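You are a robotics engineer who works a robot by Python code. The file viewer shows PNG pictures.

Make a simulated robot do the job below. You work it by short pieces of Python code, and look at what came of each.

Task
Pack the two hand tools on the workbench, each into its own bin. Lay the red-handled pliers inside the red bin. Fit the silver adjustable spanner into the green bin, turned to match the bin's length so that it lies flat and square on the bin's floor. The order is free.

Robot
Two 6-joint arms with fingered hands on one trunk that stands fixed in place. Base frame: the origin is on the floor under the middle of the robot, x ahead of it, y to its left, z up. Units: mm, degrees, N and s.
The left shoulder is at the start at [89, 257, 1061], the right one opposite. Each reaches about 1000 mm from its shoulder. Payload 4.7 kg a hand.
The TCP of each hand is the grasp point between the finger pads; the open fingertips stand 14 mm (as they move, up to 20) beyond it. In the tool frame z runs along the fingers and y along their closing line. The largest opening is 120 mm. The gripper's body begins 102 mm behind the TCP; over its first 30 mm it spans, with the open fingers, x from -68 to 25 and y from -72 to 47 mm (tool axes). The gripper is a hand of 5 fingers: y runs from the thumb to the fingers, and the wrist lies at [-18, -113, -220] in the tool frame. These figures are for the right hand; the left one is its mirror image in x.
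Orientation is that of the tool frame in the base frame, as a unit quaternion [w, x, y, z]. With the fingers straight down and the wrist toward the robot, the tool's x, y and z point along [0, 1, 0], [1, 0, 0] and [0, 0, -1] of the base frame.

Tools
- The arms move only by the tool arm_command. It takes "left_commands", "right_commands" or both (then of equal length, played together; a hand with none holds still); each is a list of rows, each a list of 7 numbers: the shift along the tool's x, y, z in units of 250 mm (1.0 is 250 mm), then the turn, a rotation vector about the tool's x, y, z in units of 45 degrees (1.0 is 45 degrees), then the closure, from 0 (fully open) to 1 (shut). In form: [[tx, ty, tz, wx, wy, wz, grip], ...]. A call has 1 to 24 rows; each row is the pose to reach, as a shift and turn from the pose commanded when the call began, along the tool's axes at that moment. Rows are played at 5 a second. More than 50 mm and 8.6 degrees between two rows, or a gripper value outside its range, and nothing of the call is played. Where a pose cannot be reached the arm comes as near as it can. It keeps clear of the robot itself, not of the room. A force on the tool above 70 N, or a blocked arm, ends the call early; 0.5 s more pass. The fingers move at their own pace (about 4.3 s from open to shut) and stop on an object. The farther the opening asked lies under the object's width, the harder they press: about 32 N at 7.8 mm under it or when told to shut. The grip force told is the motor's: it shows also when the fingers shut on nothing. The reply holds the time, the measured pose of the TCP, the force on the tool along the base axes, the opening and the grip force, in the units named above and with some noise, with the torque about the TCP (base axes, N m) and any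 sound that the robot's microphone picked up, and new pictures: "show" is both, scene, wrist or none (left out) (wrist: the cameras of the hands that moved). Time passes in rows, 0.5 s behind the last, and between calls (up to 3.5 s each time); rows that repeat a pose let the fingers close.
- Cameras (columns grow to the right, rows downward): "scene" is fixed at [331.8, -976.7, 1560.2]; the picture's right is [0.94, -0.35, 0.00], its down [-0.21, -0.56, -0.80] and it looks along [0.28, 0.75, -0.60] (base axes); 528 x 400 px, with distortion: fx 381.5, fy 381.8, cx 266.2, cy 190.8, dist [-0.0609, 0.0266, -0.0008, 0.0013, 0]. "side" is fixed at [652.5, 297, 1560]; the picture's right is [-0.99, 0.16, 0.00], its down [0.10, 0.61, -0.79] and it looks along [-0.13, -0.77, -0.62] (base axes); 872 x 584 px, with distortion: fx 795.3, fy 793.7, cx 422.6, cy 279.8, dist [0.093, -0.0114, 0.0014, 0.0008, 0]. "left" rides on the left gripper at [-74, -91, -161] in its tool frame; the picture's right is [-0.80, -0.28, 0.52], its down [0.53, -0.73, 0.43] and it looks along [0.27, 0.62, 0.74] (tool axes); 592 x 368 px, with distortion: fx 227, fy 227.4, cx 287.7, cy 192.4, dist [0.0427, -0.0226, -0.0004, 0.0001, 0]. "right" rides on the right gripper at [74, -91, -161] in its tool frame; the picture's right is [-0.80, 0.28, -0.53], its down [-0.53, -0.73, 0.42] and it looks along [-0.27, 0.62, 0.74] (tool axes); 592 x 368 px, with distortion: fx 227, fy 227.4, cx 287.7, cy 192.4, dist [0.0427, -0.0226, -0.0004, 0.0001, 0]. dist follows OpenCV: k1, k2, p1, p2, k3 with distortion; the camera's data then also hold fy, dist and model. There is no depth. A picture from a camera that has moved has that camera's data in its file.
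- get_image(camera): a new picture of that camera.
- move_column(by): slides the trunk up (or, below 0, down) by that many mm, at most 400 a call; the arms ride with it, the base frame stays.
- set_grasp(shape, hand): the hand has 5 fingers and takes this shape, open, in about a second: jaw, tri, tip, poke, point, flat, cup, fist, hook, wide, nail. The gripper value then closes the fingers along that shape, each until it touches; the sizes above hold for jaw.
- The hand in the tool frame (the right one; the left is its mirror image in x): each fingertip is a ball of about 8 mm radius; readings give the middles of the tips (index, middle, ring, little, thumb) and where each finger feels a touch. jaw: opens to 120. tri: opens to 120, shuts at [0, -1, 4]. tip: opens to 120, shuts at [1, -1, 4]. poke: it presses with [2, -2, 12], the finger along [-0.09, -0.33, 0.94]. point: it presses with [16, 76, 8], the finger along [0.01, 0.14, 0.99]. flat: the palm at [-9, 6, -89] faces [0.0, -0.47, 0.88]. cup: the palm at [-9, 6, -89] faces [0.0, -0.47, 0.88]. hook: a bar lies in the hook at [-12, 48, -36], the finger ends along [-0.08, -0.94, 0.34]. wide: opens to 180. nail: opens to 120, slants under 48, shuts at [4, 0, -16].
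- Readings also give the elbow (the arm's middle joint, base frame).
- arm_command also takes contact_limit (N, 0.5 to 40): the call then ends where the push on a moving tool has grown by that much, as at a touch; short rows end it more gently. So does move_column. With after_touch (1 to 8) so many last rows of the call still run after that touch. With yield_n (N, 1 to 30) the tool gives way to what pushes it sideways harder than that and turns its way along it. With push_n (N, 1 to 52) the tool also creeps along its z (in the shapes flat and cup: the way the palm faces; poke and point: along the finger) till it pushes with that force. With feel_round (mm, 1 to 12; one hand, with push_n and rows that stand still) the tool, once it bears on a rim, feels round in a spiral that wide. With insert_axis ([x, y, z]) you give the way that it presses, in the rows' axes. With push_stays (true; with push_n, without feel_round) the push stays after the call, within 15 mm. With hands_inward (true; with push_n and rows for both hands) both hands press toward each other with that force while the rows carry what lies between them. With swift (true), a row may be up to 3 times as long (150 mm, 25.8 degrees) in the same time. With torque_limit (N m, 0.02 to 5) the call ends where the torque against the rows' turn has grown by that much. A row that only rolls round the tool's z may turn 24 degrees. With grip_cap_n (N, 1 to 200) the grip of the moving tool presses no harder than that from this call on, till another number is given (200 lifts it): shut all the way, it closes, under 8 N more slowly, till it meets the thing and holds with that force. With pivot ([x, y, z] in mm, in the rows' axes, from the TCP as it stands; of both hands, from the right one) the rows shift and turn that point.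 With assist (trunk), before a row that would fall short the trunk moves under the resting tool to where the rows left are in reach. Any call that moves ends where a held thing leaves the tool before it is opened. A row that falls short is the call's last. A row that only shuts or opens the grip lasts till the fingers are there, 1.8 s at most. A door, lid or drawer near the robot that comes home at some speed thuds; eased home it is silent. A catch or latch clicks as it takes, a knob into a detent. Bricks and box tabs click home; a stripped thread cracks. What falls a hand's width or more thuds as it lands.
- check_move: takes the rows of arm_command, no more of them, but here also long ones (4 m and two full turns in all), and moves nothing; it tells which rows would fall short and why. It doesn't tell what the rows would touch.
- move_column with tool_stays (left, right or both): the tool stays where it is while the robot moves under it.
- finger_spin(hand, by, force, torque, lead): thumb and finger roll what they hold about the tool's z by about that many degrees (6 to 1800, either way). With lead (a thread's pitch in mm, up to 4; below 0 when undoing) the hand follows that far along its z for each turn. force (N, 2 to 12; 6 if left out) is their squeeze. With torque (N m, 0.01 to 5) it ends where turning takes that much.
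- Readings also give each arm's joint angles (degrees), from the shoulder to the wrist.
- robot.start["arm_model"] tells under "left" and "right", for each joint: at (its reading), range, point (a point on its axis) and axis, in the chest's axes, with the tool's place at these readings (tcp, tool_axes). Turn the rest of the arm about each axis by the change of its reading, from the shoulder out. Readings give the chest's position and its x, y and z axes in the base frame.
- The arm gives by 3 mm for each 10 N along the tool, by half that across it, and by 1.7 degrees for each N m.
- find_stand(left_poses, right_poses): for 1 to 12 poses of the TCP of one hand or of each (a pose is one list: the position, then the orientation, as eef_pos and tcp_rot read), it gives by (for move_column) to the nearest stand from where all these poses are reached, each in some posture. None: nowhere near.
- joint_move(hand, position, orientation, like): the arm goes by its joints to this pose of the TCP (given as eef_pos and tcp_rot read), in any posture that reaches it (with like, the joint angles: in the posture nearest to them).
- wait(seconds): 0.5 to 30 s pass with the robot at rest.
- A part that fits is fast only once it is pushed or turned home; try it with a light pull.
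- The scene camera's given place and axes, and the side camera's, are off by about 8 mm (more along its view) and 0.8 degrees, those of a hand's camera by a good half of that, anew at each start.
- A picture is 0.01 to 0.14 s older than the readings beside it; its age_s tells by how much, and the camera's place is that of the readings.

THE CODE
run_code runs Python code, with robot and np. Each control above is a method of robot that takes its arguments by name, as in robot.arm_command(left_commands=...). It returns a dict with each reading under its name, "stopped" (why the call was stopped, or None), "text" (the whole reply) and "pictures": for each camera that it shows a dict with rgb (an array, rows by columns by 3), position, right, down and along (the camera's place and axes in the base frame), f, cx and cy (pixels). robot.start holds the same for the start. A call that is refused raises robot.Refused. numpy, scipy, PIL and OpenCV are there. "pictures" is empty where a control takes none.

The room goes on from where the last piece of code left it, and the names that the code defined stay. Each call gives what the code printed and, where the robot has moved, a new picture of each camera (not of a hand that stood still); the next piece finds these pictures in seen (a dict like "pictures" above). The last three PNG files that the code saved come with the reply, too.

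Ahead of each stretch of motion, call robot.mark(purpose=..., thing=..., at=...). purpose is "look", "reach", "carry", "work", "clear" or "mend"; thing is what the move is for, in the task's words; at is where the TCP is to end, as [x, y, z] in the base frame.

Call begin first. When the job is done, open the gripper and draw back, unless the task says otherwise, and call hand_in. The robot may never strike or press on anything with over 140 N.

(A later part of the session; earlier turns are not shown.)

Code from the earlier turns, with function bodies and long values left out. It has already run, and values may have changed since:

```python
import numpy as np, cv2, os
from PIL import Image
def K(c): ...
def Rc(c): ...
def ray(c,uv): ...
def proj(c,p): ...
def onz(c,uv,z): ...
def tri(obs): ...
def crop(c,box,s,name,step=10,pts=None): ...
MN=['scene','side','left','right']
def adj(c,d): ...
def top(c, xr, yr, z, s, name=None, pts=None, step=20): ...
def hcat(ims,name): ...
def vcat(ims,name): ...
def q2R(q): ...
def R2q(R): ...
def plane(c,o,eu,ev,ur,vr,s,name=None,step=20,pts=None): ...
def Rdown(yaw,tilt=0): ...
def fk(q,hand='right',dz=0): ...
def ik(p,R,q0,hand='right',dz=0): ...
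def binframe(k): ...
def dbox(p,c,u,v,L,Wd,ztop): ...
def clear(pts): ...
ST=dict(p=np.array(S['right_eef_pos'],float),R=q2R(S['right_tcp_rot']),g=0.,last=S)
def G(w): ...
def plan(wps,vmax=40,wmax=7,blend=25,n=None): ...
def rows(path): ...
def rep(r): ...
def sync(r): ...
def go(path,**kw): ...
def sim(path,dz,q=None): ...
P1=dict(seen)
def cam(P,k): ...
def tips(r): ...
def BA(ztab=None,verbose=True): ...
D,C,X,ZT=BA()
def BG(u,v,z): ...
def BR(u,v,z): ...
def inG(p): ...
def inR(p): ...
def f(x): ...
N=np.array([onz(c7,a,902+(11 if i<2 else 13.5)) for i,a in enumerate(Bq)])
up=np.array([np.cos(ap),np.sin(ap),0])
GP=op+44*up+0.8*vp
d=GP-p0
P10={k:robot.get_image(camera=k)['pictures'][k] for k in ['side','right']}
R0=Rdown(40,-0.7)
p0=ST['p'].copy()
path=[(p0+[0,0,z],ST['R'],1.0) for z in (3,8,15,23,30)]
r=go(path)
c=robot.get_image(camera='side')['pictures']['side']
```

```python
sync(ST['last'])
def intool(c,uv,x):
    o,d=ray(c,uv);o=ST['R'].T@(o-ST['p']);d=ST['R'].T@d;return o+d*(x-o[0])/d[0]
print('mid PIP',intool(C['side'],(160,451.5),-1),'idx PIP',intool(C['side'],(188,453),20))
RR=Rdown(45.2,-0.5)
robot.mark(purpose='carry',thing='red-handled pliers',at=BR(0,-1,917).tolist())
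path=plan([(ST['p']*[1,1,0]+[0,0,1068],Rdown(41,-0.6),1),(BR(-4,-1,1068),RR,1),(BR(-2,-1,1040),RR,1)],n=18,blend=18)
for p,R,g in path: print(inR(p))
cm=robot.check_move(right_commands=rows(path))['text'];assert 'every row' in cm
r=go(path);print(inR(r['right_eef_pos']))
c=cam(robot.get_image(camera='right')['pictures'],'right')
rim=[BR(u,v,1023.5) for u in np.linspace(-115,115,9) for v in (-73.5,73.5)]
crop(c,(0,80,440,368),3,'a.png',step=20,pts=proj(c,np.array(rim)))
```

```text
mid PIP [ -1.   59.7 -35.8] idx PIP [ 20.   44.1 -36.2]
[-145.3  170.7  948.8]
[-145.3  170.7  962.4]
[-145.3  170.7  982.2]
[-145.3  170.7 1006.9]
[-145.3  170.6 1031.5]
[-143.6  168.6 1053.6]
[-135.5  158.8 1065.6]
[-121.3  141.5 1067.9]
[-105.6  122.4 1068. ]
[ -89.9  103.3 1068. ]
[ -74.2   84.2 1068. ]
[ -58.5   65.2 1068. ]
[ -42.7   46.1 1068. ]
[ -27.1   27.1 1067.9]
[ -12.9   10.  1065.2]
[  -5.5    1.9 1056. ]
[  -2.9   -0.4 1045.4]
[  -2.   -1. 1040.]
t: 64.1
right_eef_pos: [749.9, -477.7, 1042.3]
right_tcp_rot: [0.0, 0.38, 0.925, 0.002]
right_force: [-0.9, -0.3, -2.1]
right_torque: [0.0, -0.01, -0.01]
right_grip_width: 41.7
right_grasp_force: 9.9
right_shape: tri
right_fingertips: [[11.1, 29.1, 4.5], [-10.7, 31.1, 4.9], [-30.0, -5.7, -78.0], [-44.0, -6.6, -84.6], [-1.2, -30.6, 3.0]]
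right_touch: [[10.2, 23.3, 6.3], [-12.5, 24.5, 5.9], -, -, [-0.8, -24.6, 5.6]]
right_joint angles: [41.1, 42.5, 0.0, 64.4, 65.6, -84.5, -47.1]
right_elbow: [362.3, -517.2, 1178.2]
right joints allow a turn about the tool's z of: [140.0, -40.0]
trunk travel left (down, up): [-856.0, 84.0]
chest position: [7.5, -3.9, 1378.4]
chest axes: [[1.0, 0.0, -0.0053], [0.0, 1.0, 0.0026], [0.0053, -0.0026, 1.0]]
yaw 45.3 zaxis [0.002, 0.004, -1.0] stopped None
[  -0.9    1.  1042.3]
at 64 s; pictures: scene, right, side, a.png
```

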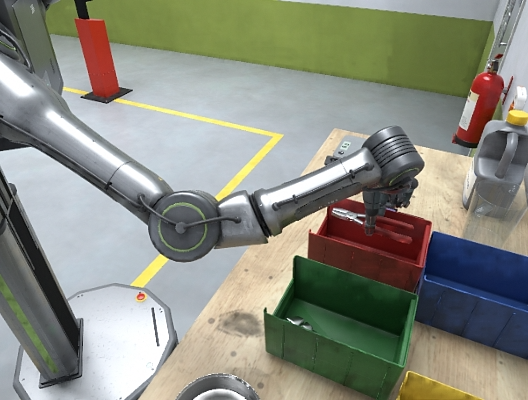

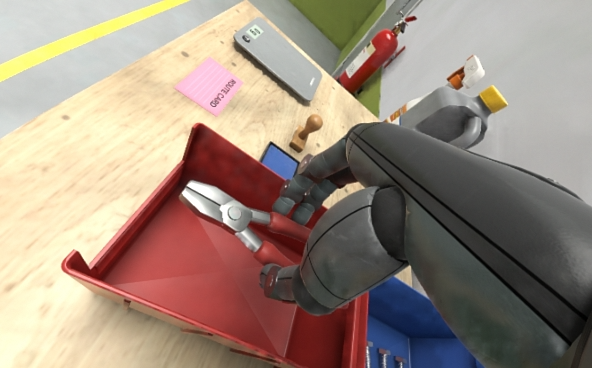

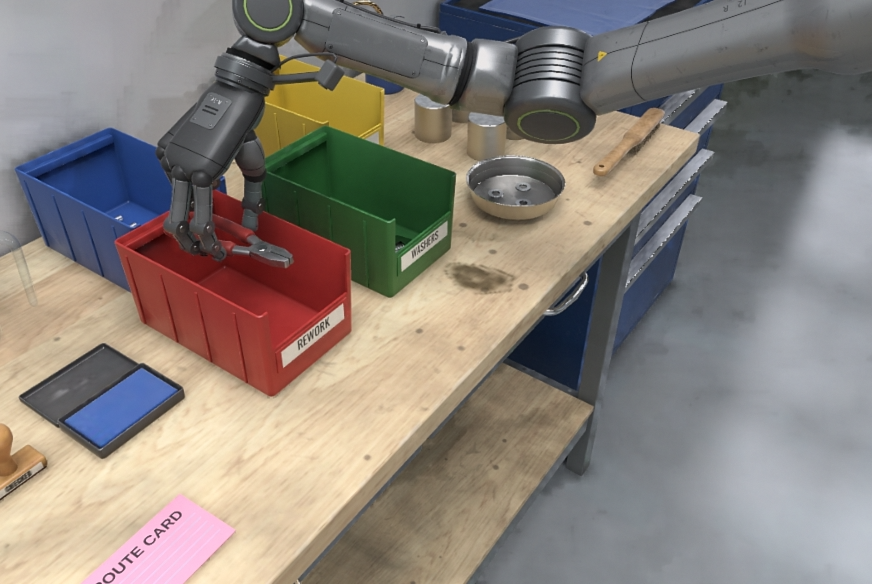

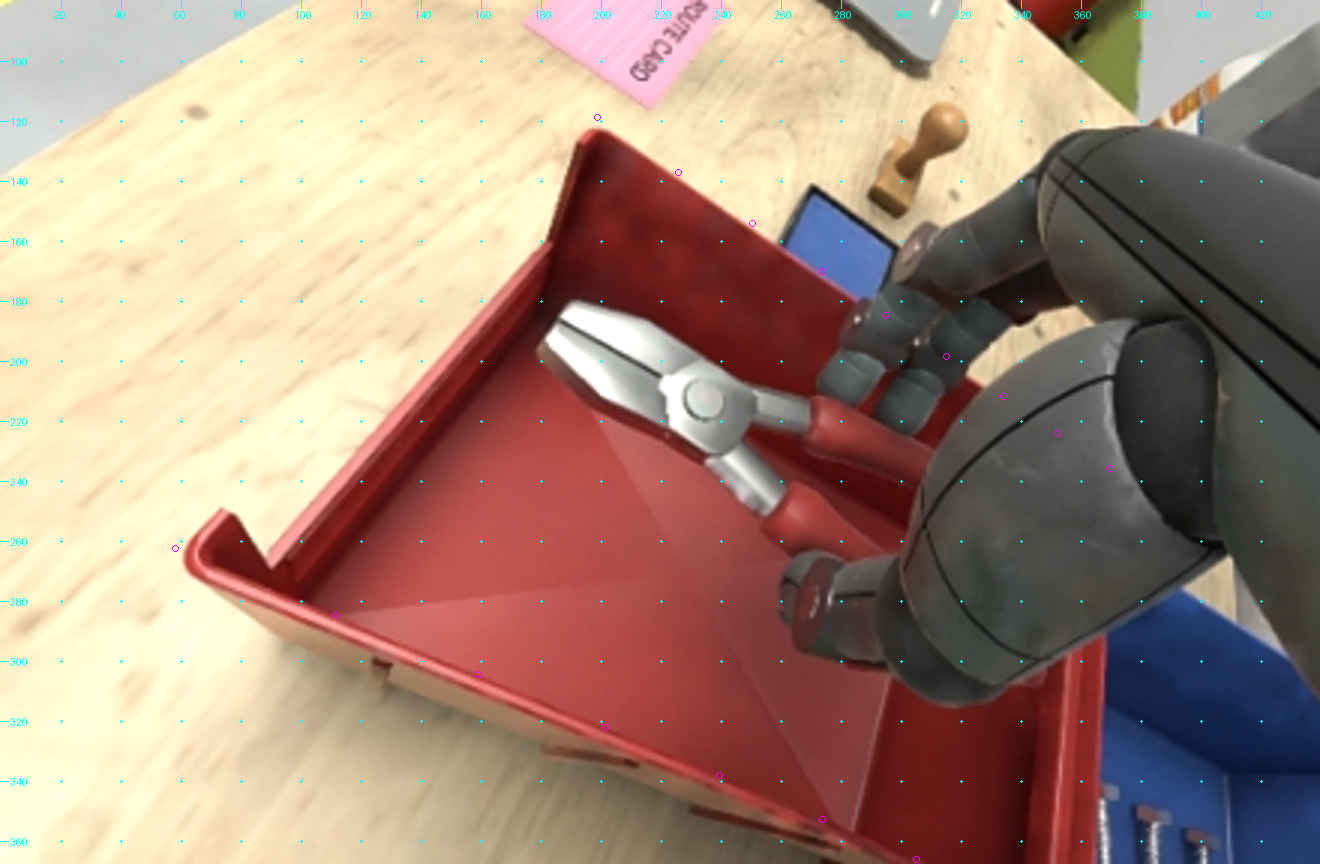

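```python
sync(ST['last'])
robot.mark(purpose='carry',thing='red-handled pliers',at=BR(3,-7.5,917).tolist())
r=go(plan([(BR(1,-7.5,1012),RR,1),(BR(3,-7.5,932),RR,1)],n=9,blend=6));print(inR(r['right_eef_pos']))
if not r['stopped'] and np.linalg.norm(np.array(r['right_force'])-[0,0,-2.2])<3:
    sync(r)
    r=go(plan([(BR(3,-7.5,914.5),RR,1)],n=6),contact_limit=3);print(inR(r['right_eef_pos']))
```

```text
t: 66.4
right_eef_pos: [746.5, -487.6, 932.9]
right_tcp_rot: [0.004, 0.38, 0.925, 0.002]
right_force: [-0.2, -0.1, -2.3]
right_torque: [0.02, 0.07, 0.0]
right_grip_width: 41.7
right_grasp_force: 10.1
right_shape: tri
right_fingertips: [[11.1, 29.1, 4.5], [-10.7, 31.1, 4.9], [-30.0, -5.7, -78.0], [-44.0, -6.6, -84.6], [-0.1, -31.7, 4.1]]
right_touch: [[9.5, 22.7, 5.1], [-11.3, 24.8, 5.7], -, -, [0.1, -23.7, 6.4]]
right_joint angles: [37.7, 38.2, 0.0, 53.5, 64.6, -75.3, -58.6]
right_elbow: [351.8, -502.7, 1147.1]
right joints allow a turn about the tool's z of: [170.0, -20.0]
trunk travel left (down, up): [-856.0, 84.0]
chest position: [7.5, -3.8, 1378.5]
chest axes: [[1.0, 0.0, -0.0052], [0.0, 1.0, 0.0026], [0.0052, -0.0026, 1.0]]
yaw 45.3 zaxis [0.009, 0.001, -1.0] stopped None
[  3.6  -8.4 932.9]
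t: 68.1
right_eef_pos: [746.0, -486.2, 920.1]
right_tcp_rot: [0.002, 0.382, 0.924, 0.002]
right_force: [-0.7, 1.0, -0.3]
right_torque: [-0.01, 0.03, 0.0]
right_grip_width: 41.1
right_grasp_force: 9.9
right_shape: tri
right_fingertips: [[11.1, 29.1, 4.5], [-10.7, 31.1, 4.9], [-30.0, -5.7, -78.0], [-44.0, -6.6, -84.6], [-0.7, -30.9, 4.4]]
right_touch: [[9.8, 23.4, 6.4], [-12.0, 25.0, 5.4], -, -, [-1.1, -24.1, 6.4]]
right_joint angles: [37.8, 37.5, 0.0, 51.6, 64.5, -74.3, -60.1]
right_elbow: [352.9, -494.9, 1142.9]
right joints allow a turn about the tool's z of: [170.0, -20.0]
trunk travel left (down, up): [-856.0, 84.0]
chest position: [7.7, -4.0, 1378.4]
chest axes: [[1.0, 0.0, -0.0054], [0.0, 1.0, 0.0027], [0.0054, -0.0027, 1.0]]
stopped in row 6 (right hand): the force on the tool changed by as much as was asked; the commanded pose now lies on the row's line, as far along as the tool got
yaw 45.1 zaxis [0.005, 0.002, -1.0] stopped stopped in row 6 (right hand): the force on the tool changed by as much as was asked; the commanded pose now lies on the row's line, as far along as the tool got
[  2.3  -7.8 920.1]
at 68 s; pictures: scene, right, side
```

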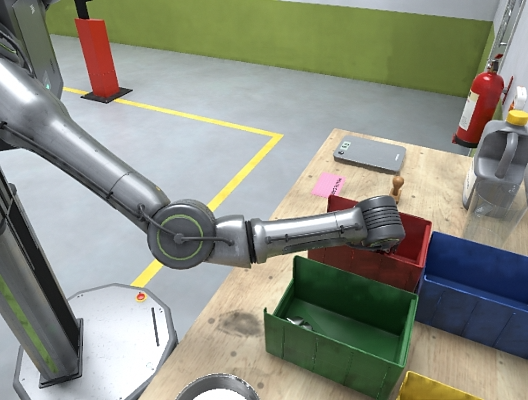

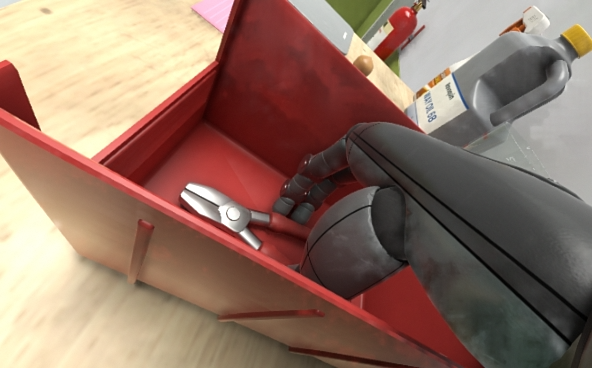

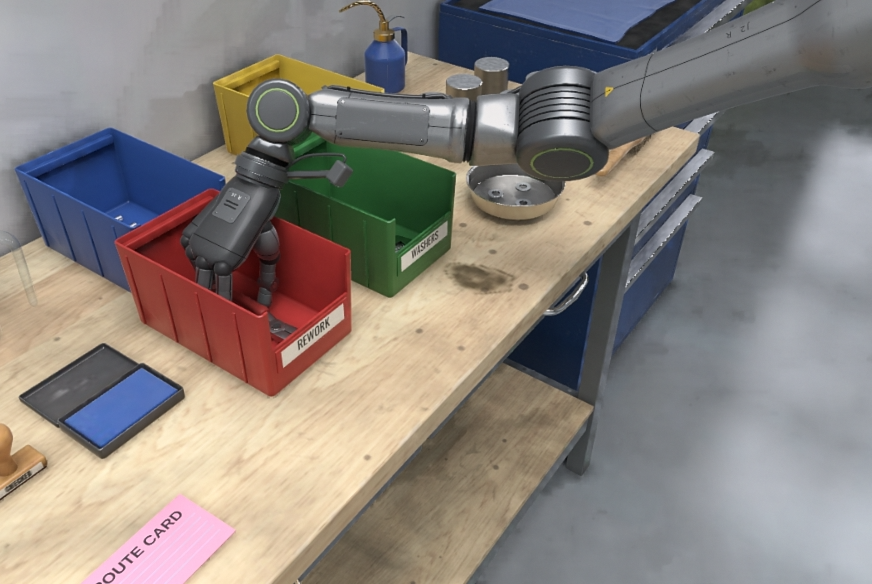

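```python
sync(ST['last']);p0=ST['p'].copy();R0=ST['R'].copy()
END=BR(-130,-40,1160)
robot.mark(purpose='clear',thing='red-handled pliers',at=END.tolist())
ST['g']=G(55)
path=[(p0,R0,G(55))]+plan([(p0+[0,0,140],R0,G(55)),(END,R0,0)],n=17,blend=12)
for p,R,g in path: print(inR(p),round(g,2))
cm=robot.check_move(right_commands=rows(path))['text'];assert 'every row' in cm,cm
r=go(path)
PF={k:robot.get_image(camera=k)['pictures'][k] for k in MN}
crop(PF['right'],(120,100,440,368),4,'a.png',step=40)
crop(PF['left'],(480,150,592,290),6,'b.png',step=40)
dd=[Image.fromarray(np.clip(np.abs(PF[k]['rgb'].astype(float)-P1[k]['rgb'])*3,0,255).astype(np.uint8)) for k in ['side','scene']]
hcat(dd,'c.png')
```

```text
[  2.3  -7.8 920.1] 0.54
[  2.3  -7.8 925.5] 0.54
[  2.3  -7.8 937.5] 0.54
[  2.3  -7.8 954.9] 0.54
[  2.3  -7.8 976.7] 0.54
[  2.3  -7.8 998.4] 0.54
[   2.3   -7.8 1020.2] 0.54
[   2.1   -7.9 1041.8] 0.54
[  -3.    -9.1 1060.9] 0.52
[ -17.6  -12.6 1075.1] 0.46
[ -34.6  -16.8 1087.9] 0.39
[ -51.6  -20.9 1100.8] 0.32
[ -68.7  -25.1 1113.7] 0.25
[ -85.7  -29.2 1126.5] 0.18
[-102.7  -33.4 1139.4] 0.11
[-116.4  -36.7 1149.7] 0.06
[-125.7  -39.  1156.8] 0.02
[-130.  -40. 1160.] 0.0
t: 73.1
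right_eef_pos: [630.5, -418.4, 1159.5]
right_tcp_rot: [-0.001, 0.382, 0.924, 0.007]
right_force: [0.9, 0.2, 0.0]
right_torque: [0.01, 0.02, -0.04]
right_grip_width: 115.1
right_grasp_force: 0.0
right_shape: tri
right_fingertips: [[9.3, 66.7, 3.7], [-10.3, 68.1, 4.5], [-28.6, -7.8, -65.6], [-44.4, -10.8, -72.8], [0.4, -67.7, 2.5]]
right_joint angles: [32.8, 53.6, 0.0, 101.5, 76.8, -91.3, -17.7]
right_elbow: [296.5, -587.0, 1192.6]
right joints allow a turn about the tool's z of: [60.0, -40.0]
trunk travel left (down, up): [-856.0, 84.0]
chest position: [6.9, -3.9, 1378.6]
chest axes: [[1.0, 0.0, -0.0046], [0.0, 1.0, 0.0025], [0.0046, -0.0025, 1.0]]
yaw 45.1 zaxis [0.004, 0.014, -1.0] stopped None
at 73 s; pictures: scene, right, side, a.png, b.png, c.png
```

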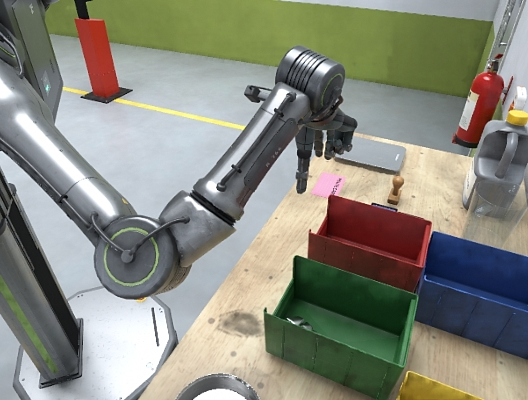

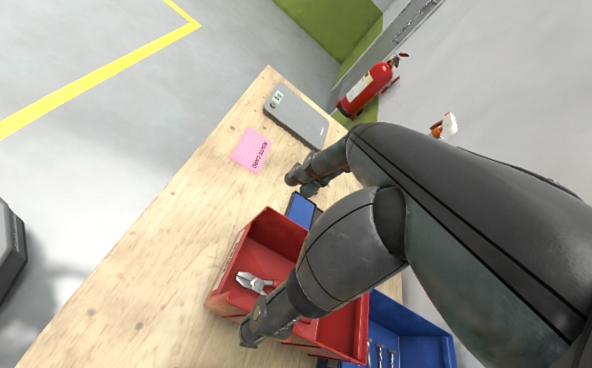

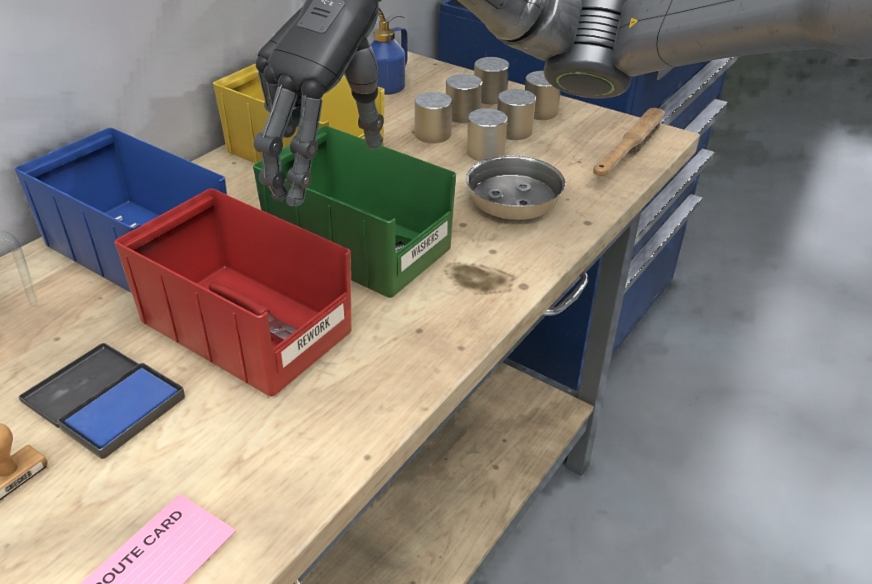

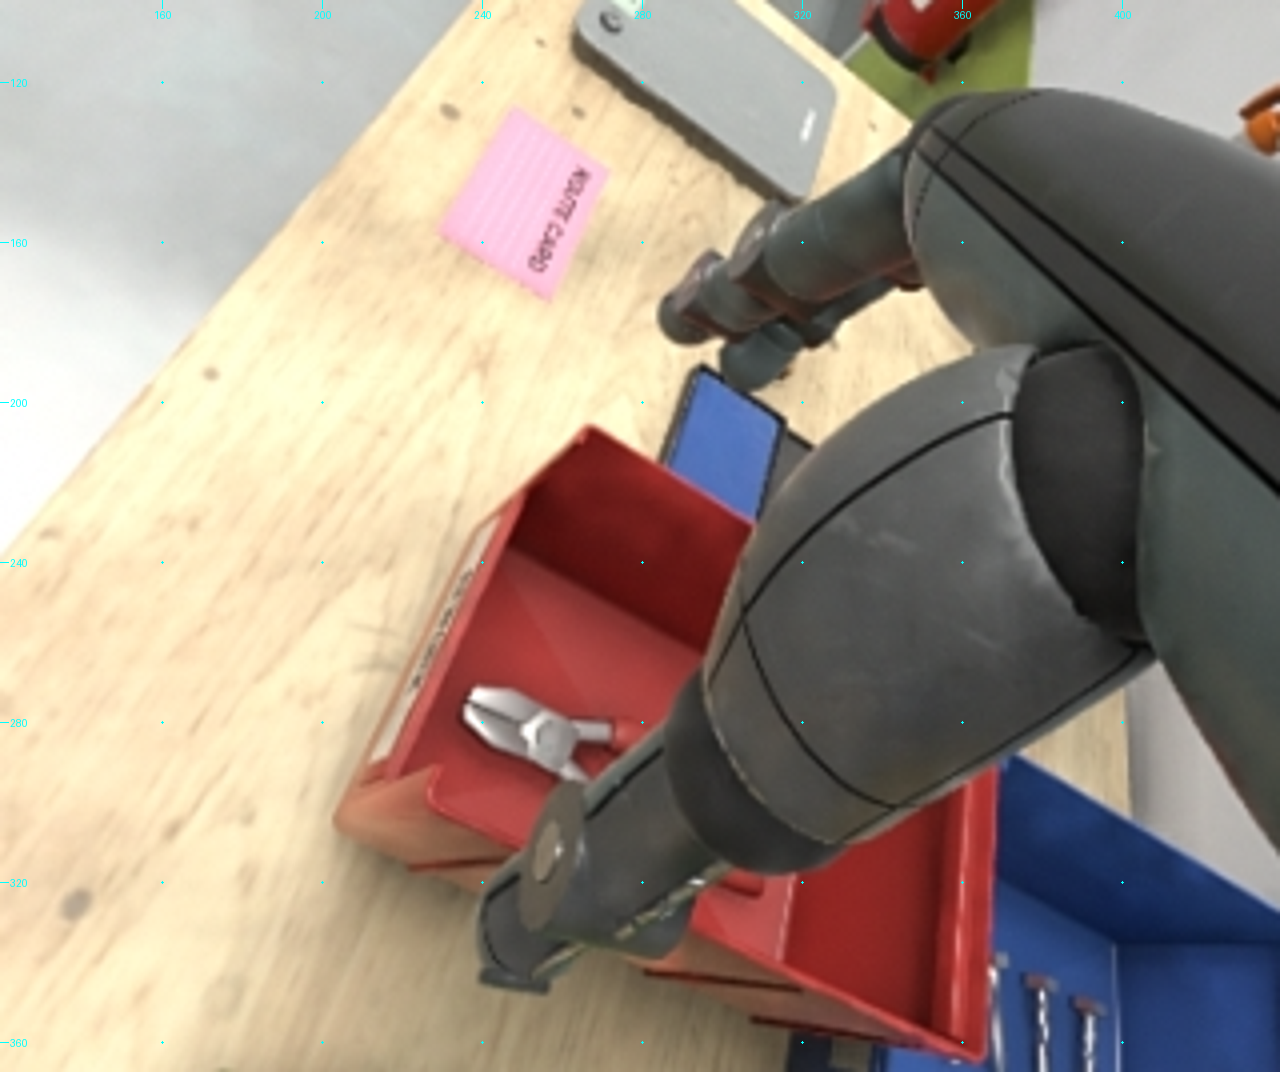

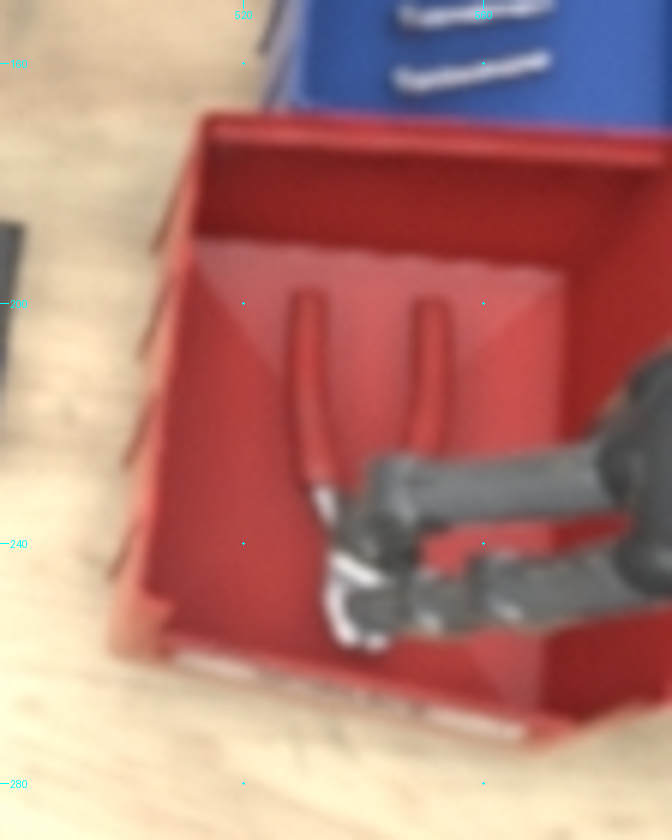

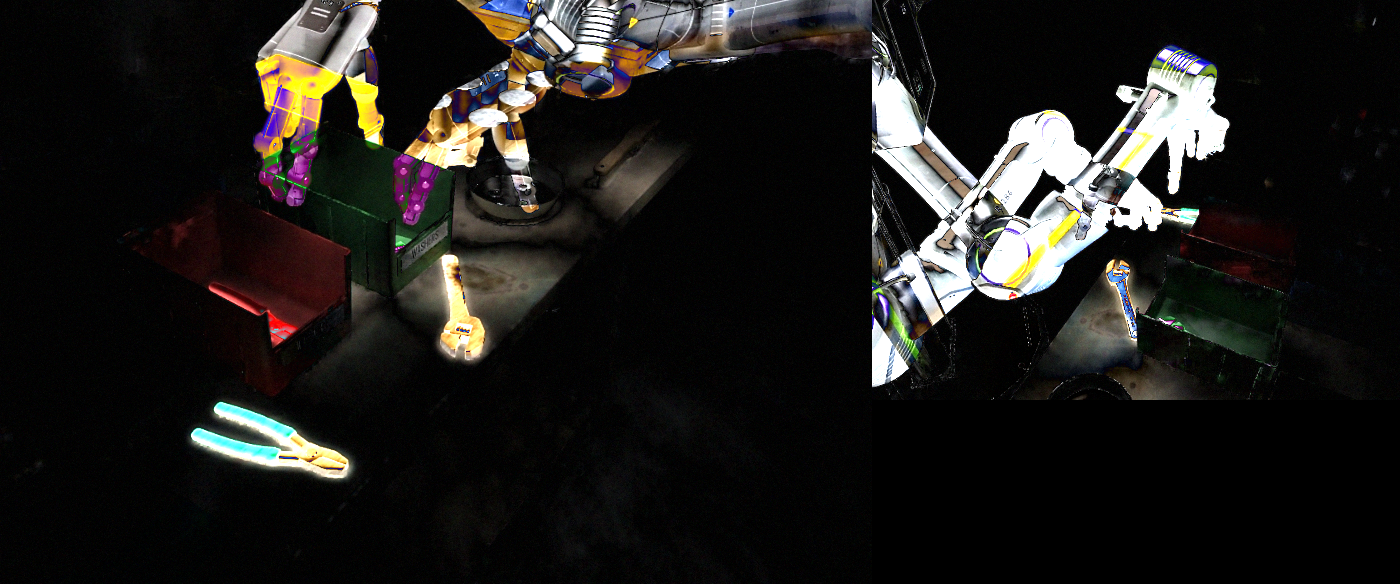

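```python
crop(PF['scene'],(265,295,345,350),12,'a.png',pts=proj(C['scene'],N))
```

```text
at 73 s; pictures: a.png
```

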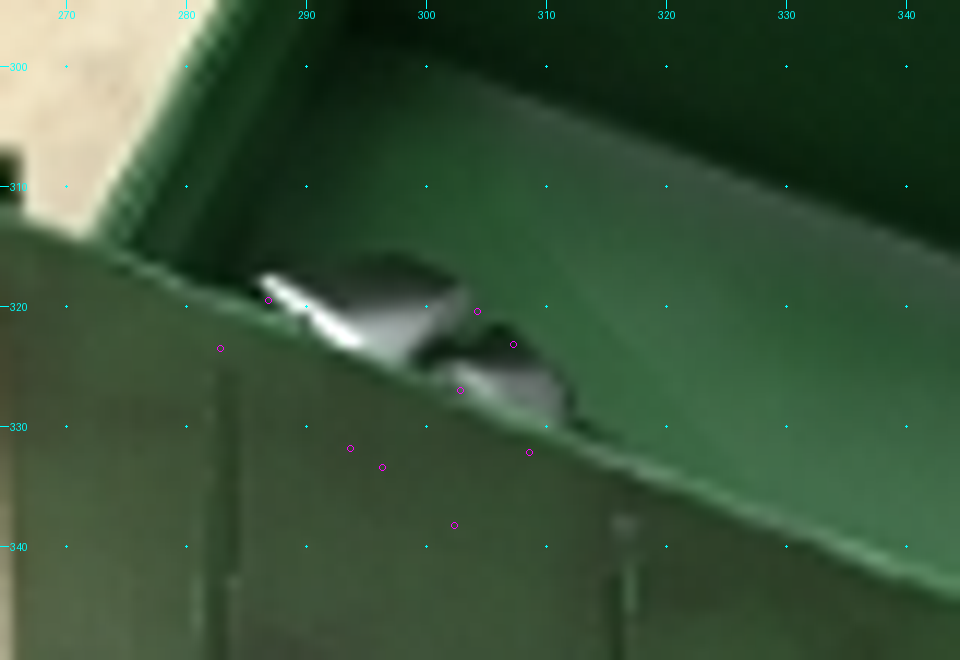

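Request:
hand_in()

```text
Handed in.
```

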